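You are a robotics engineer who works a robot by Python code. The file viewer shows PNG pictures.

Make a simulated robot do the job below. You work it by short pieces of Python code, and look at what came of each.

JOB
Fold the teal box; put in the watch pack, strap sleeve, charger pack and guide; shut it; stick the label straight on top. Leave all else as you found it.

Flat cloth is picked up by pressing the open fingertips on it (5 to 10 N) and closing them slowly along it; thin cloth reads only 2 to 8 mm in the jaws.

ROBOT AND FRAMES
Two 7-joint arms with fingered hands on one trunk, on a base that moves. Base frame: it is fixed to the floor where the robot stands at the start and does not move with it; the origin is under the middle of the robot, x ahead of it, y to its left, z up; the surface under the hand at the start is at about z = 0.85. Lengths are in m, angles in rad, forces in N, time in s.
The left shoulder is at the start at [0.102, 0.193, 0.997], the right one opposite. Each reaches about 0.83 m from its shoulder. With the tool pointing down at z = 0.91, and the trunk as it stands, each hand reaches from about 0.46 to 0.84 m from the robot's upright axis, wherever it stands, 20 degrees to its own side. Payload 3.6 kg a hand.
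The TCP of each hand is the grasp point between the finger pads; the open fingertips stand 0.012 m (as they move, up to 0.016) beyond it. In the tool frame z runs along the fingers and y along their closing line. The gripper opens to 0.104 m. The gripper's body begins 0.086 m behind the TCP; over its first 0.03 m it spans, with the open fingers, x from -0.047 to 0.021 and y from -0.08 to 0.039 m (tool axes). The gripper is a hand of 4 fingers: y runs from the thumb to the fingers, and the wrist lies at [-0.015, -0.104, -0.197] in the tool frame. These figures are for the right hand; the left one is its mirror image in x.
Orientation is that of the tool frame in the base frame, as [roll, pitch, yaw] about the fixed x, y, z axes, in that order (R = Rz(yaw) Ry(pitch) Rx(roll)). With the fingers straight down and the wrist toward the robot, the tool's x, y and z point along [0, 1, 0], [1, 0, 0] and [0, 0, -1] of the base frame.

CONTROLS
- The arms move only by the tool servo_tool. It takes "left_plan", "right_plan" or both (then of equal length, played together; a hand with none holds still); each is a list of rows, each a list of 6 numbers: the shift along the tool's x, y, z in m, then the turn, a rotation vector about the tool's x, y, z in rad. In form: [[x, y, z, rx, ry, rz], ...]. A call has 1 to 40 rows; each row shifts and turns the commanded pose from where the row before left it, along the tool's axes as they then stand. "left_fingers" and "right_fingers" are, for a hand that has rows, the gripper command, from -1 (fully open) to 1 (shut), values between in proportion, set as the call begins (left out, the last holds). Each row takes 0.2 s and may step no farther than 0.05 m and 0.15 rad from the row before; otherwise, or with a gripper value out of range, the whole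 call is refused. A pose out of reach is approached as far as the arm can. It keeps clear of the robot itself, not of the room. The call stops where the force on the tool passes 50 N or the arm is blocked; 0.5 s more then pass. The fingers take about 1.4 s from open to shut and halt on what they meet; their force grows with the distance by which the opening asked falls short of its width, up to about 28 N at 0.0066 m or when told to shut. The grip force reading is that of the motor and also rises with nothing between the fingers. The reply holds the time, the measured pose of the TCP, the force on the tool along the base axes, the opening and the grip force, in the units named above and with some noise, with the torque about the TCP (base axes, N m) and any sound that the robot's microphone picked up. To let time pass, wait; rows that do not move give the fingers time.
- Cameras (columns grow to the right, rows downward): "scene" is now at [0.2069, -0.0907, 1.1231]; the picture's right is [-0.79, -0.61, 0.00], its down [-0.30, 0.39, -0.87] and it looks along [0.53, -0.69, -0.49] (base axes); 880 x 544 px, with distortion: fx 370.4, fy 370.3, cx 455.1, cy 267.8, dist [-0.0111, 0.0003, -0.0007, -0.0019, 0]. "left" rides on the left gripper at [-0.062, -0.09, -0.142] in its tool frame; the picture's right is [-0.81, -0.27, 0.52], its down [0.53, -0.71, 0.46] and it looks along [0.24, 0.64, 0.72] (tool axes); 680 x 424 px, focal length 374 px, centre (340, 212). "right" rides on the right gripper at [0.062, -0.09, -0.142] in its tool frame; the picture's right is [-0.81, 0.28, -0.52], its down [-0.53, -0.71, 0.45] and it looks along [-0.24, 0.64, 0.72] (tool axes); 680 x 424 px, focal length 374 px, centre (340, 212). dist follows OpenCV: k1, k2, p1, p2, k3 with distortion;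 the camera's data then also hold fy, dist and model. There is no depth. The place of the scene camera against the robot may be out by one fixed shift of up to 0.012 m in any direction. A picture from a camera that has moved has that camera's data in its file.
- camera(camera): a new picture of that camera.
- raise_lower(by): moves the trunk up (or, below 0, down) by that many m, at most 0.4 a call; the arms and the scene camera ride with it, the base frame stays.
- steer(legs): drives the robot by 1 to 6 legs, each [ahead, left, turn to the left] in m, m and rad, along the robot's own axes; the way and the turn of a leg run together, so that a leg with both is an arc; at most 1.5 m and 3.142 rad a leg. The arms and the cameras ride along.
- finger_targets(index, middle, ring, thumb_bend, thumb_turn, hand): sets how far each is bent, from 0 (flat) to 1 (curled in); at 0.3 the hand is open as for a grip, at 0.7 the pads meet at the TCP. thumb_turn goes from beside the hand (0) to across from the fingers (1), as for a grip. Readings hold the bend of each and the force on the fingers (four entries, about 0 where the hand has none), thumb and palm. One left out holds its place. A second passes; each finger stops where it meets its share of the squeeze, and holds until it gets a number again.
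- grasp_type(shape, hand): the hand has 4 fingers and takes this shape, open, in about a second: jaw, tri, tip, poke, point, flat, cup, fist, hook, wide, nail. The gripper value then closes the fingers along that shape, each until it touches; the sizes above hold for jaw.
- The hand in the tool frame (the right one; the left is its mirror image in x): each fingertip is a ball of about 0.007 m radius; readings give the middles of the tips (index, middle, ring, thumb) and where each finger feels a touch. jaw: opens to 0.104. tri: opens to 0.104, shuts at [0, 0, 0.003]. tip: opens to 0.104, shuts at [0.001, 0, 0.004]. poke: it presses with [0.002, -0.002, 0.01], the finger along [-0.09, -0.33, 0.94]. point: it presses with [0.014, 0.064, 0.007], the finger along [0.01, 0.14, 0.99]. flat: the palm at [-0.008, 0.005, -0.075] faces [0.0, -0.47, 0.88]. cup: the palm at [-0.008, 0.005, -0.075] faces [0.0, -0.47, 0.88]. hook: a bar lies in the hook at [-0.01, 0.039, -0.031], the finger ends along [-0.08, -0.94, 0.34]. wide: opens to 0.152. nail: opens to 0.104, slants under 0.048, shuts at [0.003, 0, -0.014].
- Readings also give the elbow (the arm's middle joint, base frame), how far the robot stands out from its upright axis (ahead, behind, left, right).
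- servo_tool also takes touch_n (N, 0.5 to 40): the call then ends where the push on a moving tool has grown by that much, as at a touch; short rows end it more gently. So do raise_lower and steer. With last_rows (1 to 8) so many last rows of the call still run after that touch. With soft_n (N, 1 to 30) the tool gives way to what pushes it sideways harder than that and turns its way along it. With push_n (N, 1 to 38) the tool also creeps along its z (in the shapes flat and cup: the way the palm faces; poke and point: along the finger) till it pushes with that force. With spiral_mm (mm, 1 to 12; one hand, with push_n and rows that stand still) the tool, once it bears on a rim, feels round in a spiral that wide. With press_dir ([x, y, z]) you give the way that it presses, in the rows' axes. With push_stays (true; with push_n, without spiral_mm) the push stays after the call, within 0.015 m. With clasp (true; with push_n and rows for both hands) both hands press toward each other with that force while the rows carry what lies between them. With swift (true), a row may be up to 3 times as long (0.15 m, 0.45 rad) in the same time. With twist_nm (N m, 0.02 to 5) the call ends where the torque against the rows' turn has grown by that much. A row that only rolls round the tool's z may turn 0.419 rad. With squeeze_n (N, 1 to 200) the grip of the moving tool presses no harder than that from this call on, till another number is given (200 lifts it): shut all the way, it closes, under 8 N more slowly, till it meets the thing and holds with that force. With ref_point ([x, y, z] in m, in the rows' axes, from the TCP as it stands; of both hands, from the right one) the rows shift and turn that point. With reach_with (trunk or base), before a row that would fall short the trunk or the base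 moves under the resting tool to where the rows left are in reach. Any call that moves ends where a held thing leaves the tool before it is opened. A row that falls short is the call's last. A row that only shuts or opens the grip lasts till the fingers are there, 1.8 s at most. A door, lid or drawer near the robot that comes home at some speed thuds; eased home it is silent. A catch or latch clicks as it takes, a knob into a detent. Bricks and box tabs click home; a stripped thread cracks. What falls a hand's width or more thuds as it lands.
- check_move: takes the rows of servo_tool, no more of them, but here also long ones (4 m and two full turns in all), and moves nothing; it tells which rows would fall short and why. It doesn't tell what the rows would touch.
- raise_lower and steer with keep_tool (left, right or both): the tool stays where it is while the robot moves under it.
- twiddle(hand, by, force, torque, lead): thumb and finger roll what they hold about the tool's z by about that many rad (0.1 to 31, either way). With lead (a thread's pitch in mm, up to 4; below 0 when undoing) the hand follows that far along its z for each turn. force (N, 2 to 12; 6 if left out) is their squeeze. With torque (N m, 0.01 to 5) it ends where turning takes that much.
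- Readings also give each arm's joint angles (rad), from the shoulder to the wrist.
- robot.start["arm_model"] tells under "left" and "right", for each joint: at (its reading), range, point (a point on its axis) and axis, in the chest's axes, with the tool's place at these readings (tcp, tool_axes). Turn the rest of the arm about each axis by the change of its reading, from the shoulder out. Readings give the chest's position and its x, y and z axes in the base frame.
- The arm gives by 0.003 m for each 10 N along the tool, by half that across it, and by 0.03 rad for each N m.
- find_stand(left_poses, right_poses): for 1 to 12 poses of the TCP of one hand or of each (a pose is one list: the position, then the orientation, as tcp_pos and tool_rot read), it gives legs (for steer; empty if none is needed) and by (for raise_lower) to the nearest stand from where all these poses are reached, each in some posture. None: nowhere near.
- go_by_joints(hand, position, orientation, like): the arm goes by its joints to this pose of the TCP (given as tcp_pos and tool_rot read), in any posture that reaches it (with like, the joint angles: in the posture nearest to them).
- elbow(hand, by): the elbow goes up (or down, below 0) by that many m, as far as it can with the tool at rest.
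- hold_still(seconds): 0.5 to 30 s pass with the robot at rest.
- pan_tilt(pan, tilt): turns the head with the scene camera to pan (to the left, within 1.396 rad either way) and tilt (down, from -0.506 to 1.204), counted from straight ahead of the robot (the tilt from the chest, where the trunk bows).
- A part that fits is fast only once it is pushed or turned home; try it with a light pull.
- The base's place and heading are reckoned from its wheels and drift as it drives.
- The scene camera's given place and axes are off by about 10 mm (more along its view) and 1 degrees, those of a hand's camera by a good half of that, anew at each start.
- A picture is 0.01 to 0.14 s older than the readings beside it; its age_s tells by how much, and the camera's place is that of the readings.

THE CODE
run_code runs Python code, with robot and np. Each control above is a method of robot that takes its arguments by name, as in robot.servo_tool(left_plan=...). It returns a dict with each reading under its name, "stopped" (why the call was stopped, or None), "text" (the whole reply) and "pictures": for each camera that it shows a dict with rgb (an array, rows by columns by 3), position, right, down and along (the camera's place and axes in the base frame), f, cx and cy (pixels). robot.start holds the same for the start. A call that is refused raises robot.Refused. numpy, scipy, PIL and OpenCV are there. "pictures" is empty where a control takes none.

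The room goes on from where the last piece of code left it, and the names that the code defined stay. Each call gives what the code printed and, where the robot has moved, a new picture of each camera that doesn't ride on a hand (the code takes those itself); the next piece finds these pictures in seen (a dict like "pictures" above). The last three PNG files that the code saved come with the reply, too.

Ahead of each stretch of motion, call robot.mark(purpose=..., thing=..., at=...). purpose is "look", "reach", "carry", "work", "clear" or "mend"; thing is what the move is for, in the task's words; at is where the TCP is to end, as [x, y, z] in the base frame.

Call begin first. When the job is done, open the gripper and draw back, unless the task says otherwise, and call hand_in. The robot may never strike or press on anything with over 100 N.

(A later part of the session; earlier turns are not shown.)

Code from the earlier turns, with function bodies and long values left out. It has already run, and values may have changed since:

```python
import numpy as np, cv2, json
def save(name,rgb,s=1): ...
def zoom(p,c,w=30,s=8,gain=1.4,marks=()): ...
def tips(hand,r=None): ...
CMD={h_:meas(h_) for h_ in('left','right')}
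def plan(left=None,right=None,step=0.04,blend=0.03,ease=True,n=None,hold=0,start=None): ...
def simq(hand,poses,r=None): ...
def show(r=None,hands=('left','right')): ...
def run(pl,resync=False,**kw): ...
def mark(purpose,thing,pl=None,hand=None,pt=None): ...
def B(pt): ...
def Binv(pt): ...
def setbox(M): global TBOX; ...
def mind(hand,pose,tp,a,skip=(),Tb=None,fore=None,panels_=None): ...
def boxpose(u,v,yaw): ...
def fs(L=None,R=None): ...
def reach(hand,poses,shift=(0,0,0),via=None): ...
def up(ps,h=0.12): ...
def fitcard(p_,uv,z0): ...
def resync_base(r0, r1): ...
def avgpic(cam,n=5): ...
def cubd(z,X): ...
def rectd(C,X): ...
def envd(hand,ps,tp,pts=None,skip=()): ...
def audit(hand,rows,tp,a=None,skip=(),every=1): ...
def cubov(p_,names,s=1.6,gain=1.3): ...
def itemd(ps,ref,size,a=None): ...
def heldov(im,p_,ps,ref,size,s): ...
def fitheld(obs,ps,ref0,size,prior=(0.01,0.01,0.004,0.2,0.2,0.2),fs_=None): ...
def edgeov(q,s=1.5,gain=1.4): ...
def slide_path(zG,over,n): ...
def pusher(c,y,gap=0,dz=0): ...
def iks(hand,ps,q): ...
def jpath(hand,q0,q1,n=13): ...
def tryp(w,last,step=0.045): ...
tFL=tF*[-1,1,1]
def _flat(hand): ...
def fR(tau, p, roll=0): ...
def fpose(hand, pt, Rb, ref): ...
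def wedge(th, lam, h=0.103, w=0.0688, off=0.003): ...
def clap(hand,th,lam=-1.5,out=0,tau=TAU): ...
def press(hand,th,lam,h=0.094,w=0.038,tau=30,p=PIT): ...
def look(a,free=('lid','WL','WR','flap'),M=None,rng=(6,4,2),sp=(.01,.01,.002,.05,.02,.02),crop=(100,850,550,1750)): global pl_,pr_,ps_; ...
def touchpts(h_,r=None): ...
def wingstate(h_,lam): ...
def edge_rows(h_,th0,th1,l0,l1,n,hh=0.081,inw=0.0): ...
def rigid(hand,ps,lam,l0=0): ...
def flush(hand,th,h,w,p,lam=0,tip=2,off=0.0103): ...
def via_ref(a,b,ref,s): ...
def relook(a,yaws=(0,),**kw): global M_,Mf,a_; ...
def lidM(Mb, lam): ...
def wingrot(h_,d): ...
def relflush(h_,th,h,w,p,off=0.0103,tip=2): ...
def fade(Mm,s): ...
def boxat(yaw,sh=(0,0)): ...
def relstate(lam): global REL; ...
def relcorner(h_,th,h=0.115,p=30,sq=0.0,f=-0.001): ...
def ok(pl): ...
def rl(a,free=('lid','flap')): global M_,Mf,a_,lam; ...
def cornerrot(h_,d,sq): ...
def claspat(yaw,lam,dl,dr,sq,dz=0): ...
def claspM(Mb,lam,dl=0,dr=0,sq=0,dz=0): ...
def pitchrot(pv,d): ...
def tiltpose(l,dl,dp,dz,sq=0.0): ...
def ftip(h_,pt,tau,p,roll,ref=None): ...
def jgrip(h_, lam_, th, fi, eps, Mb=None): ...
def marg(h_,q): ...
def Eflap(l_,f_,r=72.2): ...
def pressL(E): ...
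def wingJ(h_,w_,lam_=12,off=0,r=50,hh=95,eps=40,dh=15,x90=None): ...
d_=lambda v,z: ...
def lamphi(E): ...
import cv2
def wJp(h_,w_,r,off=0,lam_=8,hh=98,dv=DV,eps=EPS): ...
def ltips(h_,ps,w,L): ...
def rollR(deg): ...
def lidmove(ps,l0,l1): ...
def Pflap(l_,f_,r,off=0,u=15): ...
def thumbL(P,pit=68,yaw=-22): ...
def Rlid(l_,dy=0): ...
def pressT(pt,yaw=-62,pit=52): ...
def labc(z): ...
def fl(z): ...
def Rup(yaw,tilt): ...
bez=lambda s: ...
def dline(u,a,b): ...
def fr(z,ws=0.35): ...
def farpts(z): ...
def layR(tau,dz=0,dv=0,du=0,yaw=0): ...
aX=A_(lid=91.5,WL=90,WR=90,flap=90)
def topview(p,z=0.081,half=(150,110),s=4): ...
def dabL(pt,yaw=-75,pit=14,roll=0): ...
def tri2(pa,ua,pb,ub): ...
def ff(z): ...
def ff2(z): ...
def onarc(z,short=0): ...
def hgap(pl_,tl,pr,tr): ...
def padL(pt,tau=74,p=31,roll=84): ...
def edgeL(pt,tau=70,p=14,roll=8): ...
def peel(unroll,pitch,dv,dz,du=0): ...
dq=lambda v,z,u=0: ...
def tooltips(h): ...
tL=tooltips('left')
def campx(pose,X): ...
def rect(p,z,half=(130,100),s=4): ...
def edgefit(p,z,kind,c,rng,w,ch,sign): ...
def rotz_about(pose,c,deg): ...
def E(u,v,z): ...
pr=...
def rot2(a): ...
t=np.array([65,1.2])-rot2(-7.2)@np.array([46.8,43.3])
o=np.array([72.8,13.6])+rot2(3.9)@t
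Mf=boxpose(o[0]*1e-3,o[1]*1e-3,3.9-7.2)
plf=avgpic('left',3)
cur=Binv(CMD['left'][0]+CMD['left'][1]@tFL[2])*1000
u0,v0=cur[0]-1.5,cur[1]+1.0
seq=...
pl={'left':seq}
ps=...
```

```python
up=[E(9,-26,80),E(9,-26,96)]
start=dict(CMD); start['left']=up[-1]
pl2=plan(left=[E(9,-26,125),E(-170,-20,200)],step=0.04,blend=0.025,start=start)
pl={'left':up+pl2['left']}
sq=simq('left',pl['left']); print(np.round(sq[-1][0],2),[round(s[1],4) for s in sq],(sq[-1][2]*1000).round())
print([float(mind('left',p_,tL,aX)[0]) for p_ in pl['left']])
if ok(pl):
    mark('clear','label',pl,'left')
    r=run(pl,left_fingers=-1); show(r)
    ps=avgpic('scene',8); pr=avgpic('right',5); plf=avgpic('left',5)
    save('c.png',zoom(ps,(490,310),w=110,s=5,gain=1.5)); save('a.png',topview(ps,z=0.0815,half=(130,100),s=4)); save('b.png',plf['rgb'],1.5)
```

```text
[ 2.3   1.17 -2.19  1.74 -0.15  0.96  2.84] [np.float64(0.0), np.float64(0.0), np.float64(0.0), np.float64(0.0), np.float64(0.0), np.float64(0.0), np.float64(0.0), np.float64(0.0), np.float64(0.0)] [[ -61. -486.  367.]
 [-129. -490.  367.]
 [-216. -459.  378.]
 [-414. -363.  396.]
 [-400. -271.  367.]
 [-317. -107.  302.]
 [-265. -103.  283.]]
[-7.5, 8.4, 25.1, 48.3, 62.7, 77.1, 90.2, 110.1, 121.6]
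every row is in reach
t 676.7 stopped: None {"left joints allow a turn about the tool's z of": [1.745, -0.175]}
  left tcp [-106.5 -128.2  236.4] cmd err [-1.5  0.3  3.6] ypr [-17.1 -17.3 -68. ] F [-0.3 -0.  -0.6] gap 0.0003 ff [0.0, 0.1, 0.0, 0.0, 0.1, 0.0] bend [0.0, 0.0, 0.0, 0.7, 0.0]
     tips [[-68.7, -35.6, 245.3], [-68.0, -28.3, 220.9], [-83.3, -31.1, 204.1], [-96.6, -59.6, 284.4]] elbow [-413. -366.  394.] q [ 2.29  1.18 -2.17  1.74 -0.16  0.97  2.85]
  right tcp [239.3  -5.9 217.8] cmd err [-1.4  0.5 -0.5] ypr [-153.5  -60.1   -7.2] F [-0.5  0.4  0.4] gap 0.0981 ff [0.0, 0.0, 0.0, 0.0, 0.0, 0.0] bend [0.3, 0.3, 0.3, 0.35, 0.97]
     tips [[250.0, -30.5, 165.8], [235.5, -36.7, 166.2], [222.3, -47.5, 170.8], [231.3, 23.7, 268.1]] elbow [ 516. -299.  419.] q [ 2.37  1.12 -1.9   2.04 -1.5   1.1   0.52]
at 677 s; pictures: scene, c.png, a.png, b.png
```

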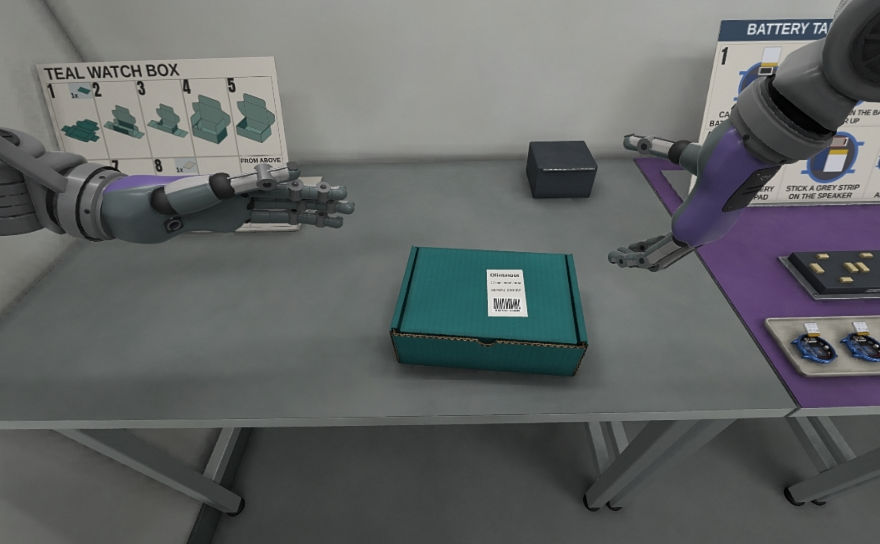

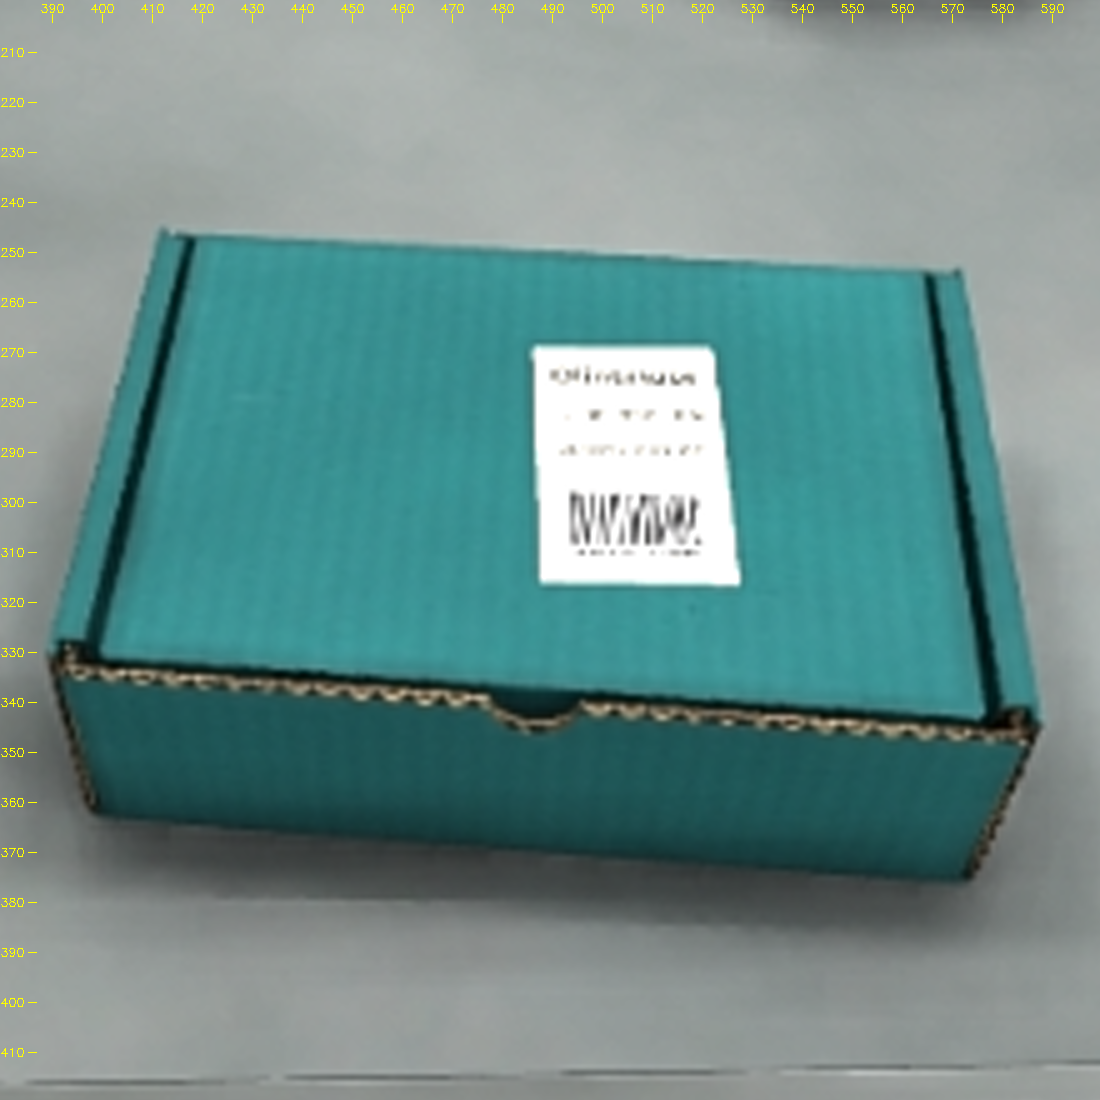

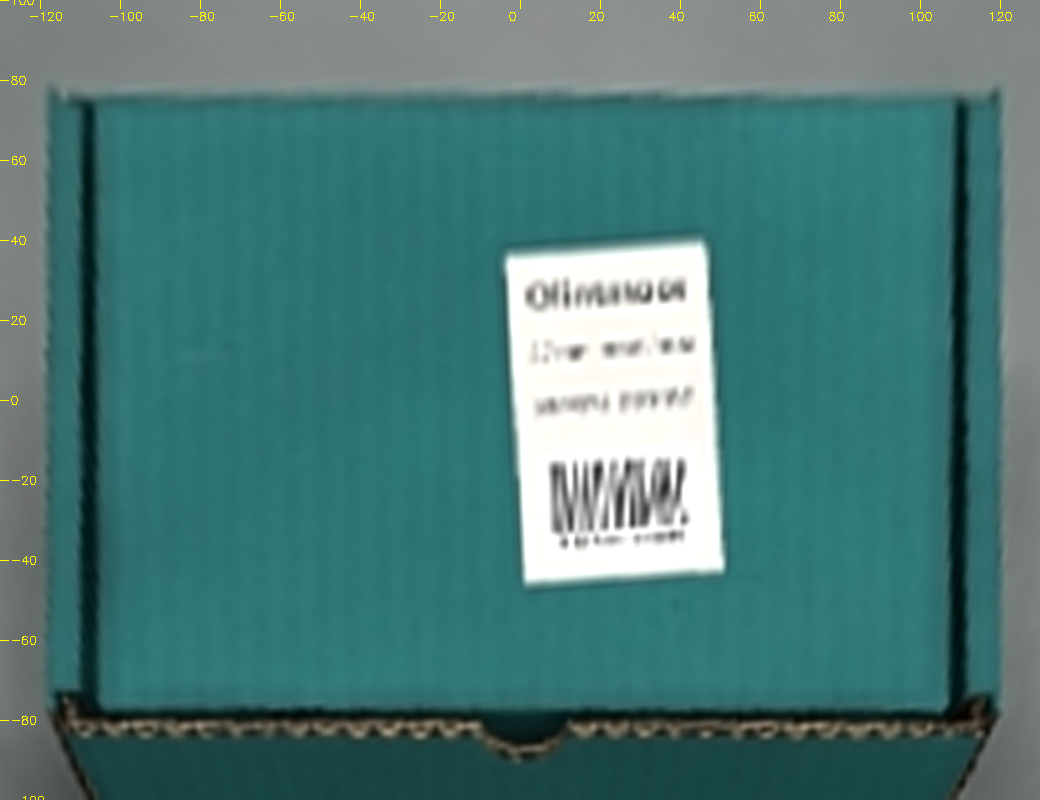

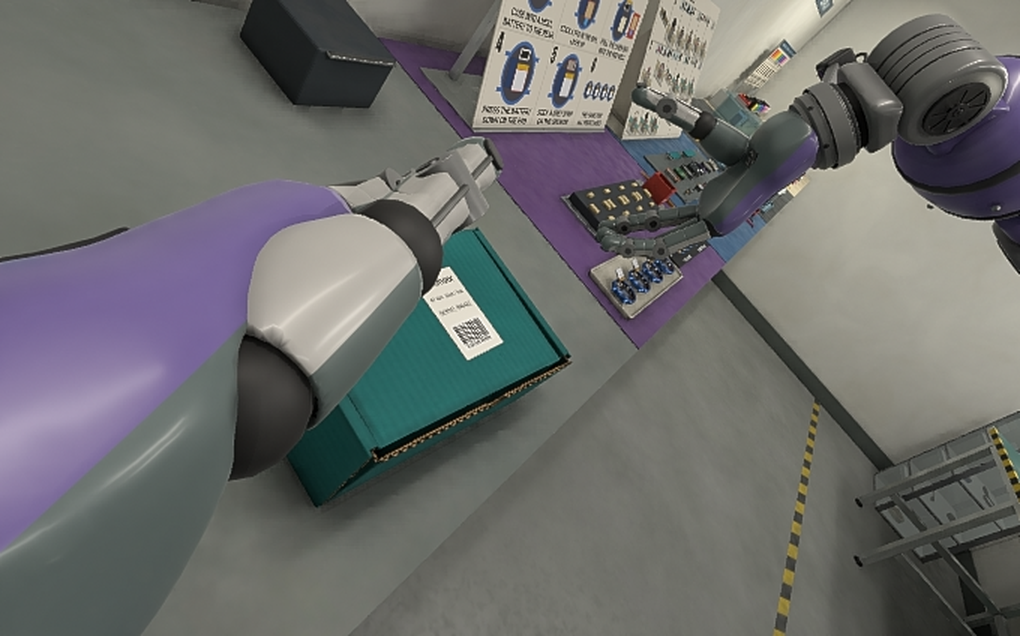

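```python
ps0=ps
r=robot.hold_still(seconds=4); print(r['stopped'],[l for l in r['text'].split('\n') if 'sound' in l.lower()])
ps=avgpic('scene',8)
for p in (ps0,ps):
    print('label R',edgefit(p,.0815,'v',48,(-38,34),8,0,-1),'L',edgefit(p,.0815,'v',-1,(-40,32),8,0,1),'far',edgefit(p,.0815,'u',38,(2,42),6,0,-1),'near',edgefit(p,.0815,'u',-45,(6,46),6,0,1))
    print('  lid R',edgefit(p,.0815,'v',108,(-70,68),4,1,-1),'L',edgefit(p,.0815,'v',-106,(-70,68),4,1,1),'back',edgefit(p,.0815,'u',76,(-100,100),5,0,1),'front',edgefit(p,.0815,'u',-77,(20,100),4,1,1))
d=np.abs(ps['rgb']-ps0['rgb']).mean(2)[240:380,385:595]; print('max change on box',cv2.GaussianBlur(d.astype(np.float32),(0,0),1).max().round(1))
plf=avgpic('left',6); pr=avgpic('right',6)
save('b.png',zoom(plf,(300,240),w=100,s=5,gain=1.5)); save('a.png',pr['rgb'],1.5); save('c.png',ps['rgb'],1.5)
```

```text
None []
label R (np.float64(2.78), np.float64(48.6), np.float64(0.28)) L (np.float64(3.46), np.float64(-1.3), np.float64(0.26)) far (np.float64(4.14), np.float64(37.8), np.float64(0.04)) near (np.float64(3.76), np.float64(-44.0), np.float64(0.08))
  lid R (np.float64(-0.59), np.float64(107.8), np.float64(0.17)) L (np.float64(0.37), np.float64(-105.9), np.float64(0.14)) back (np.float64(-0.06), np.float64(76.4), np.float64(0.31)) front (np.float64(-0.1), np.float64(-77.5), np.float64(0.16))
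label R (np.float64(2.87), np.float64(48.6), np.float64(0.19)) L (np.float64(3.48), np.float64(-1.3), np.float64(0.24)) far (np.float64(4.13), np.float64(37.8), np.float64(0.05)) near (np.float64(3.84), np.float64(-44.0), np.float64(0.07))
  lid R (np.float64(-0.59), np.float64(107.9), np.float64(0.13)) L (np.float64(0.38), np.float64(-105.9), np.float64(0.14)) back (np.float64(-0.05), np.float64(76.4), np.float64(0.31)) front (np.float64(-0.11), np.float64(-77.5), np.float64(0.16))
max change on box 21.4
at 681 s; pictures: scene, b.png, a.png, c.png
```

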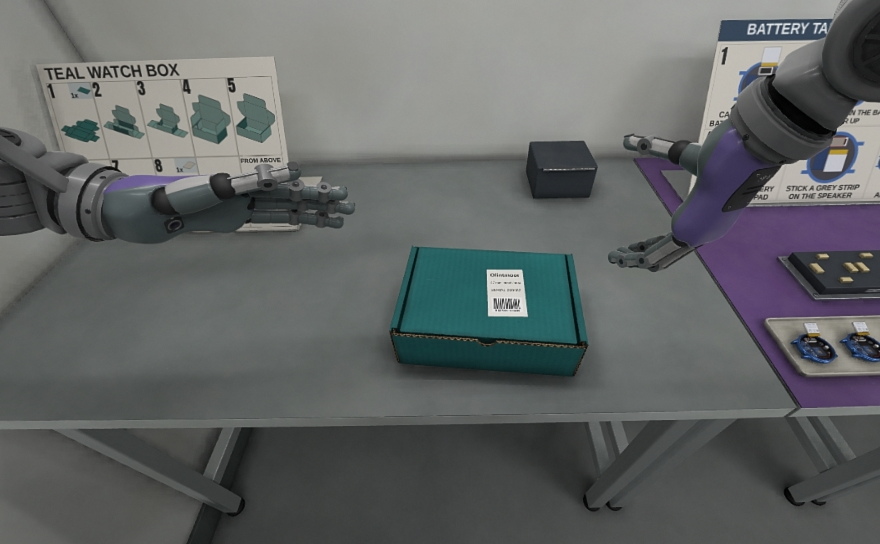

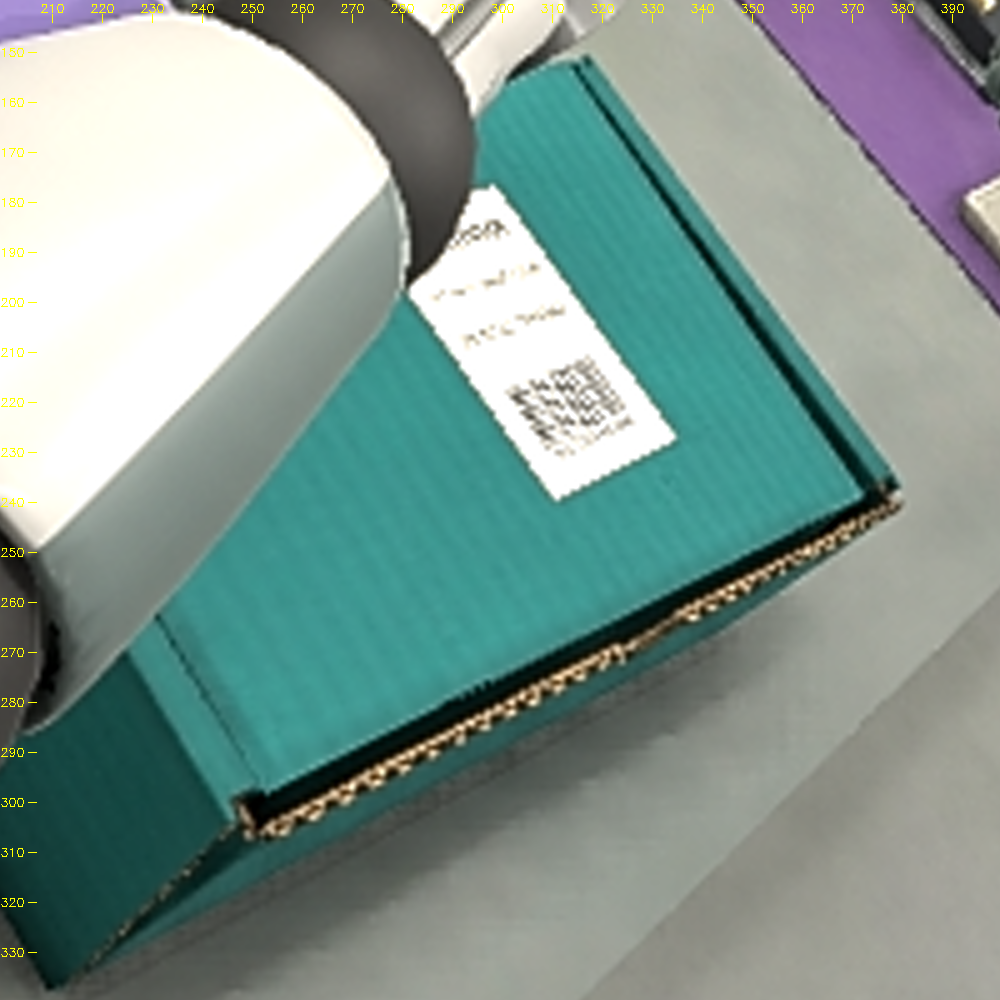

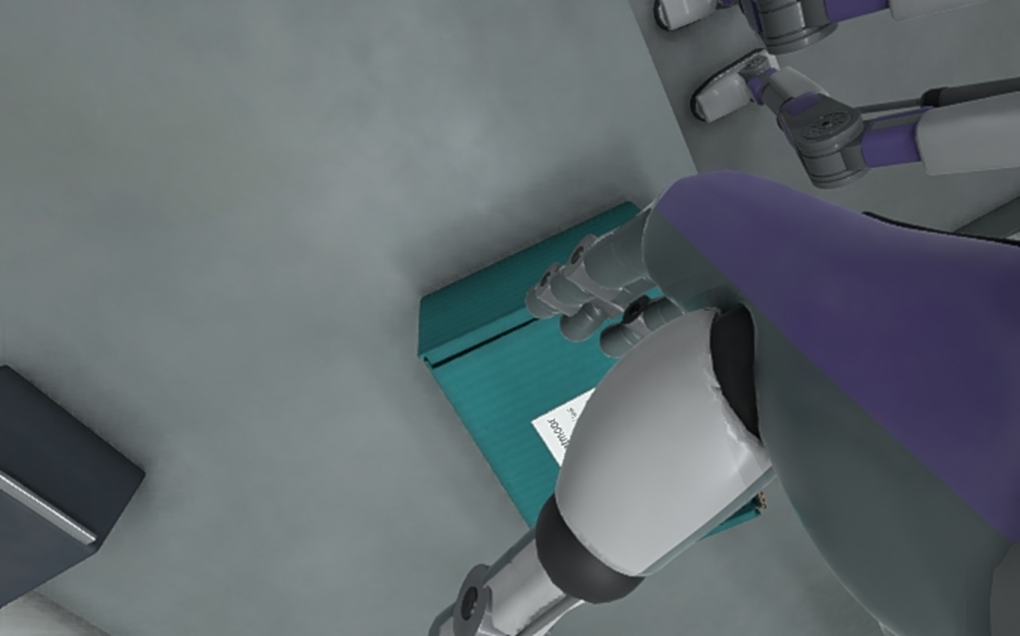

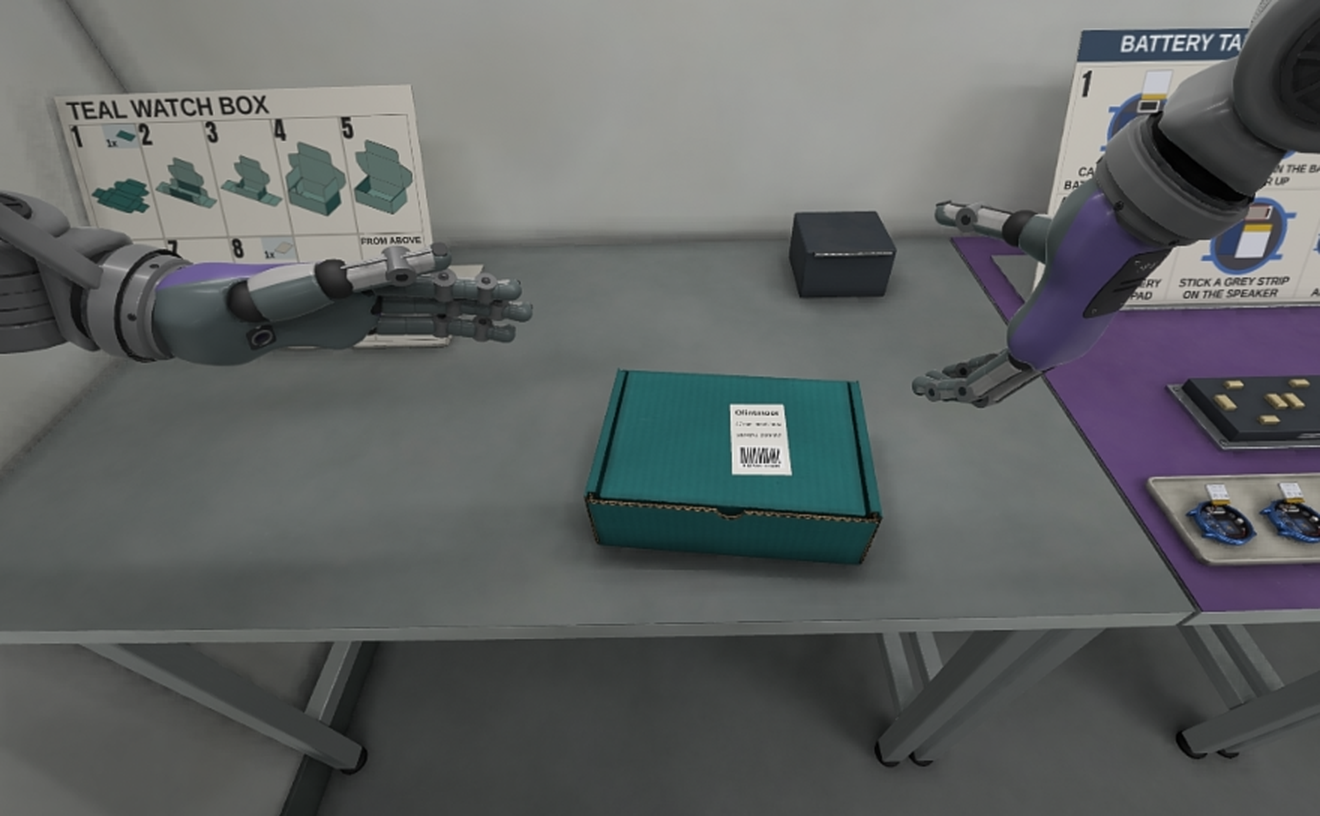

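Request:
hand_in()

```text
Handed in.
```

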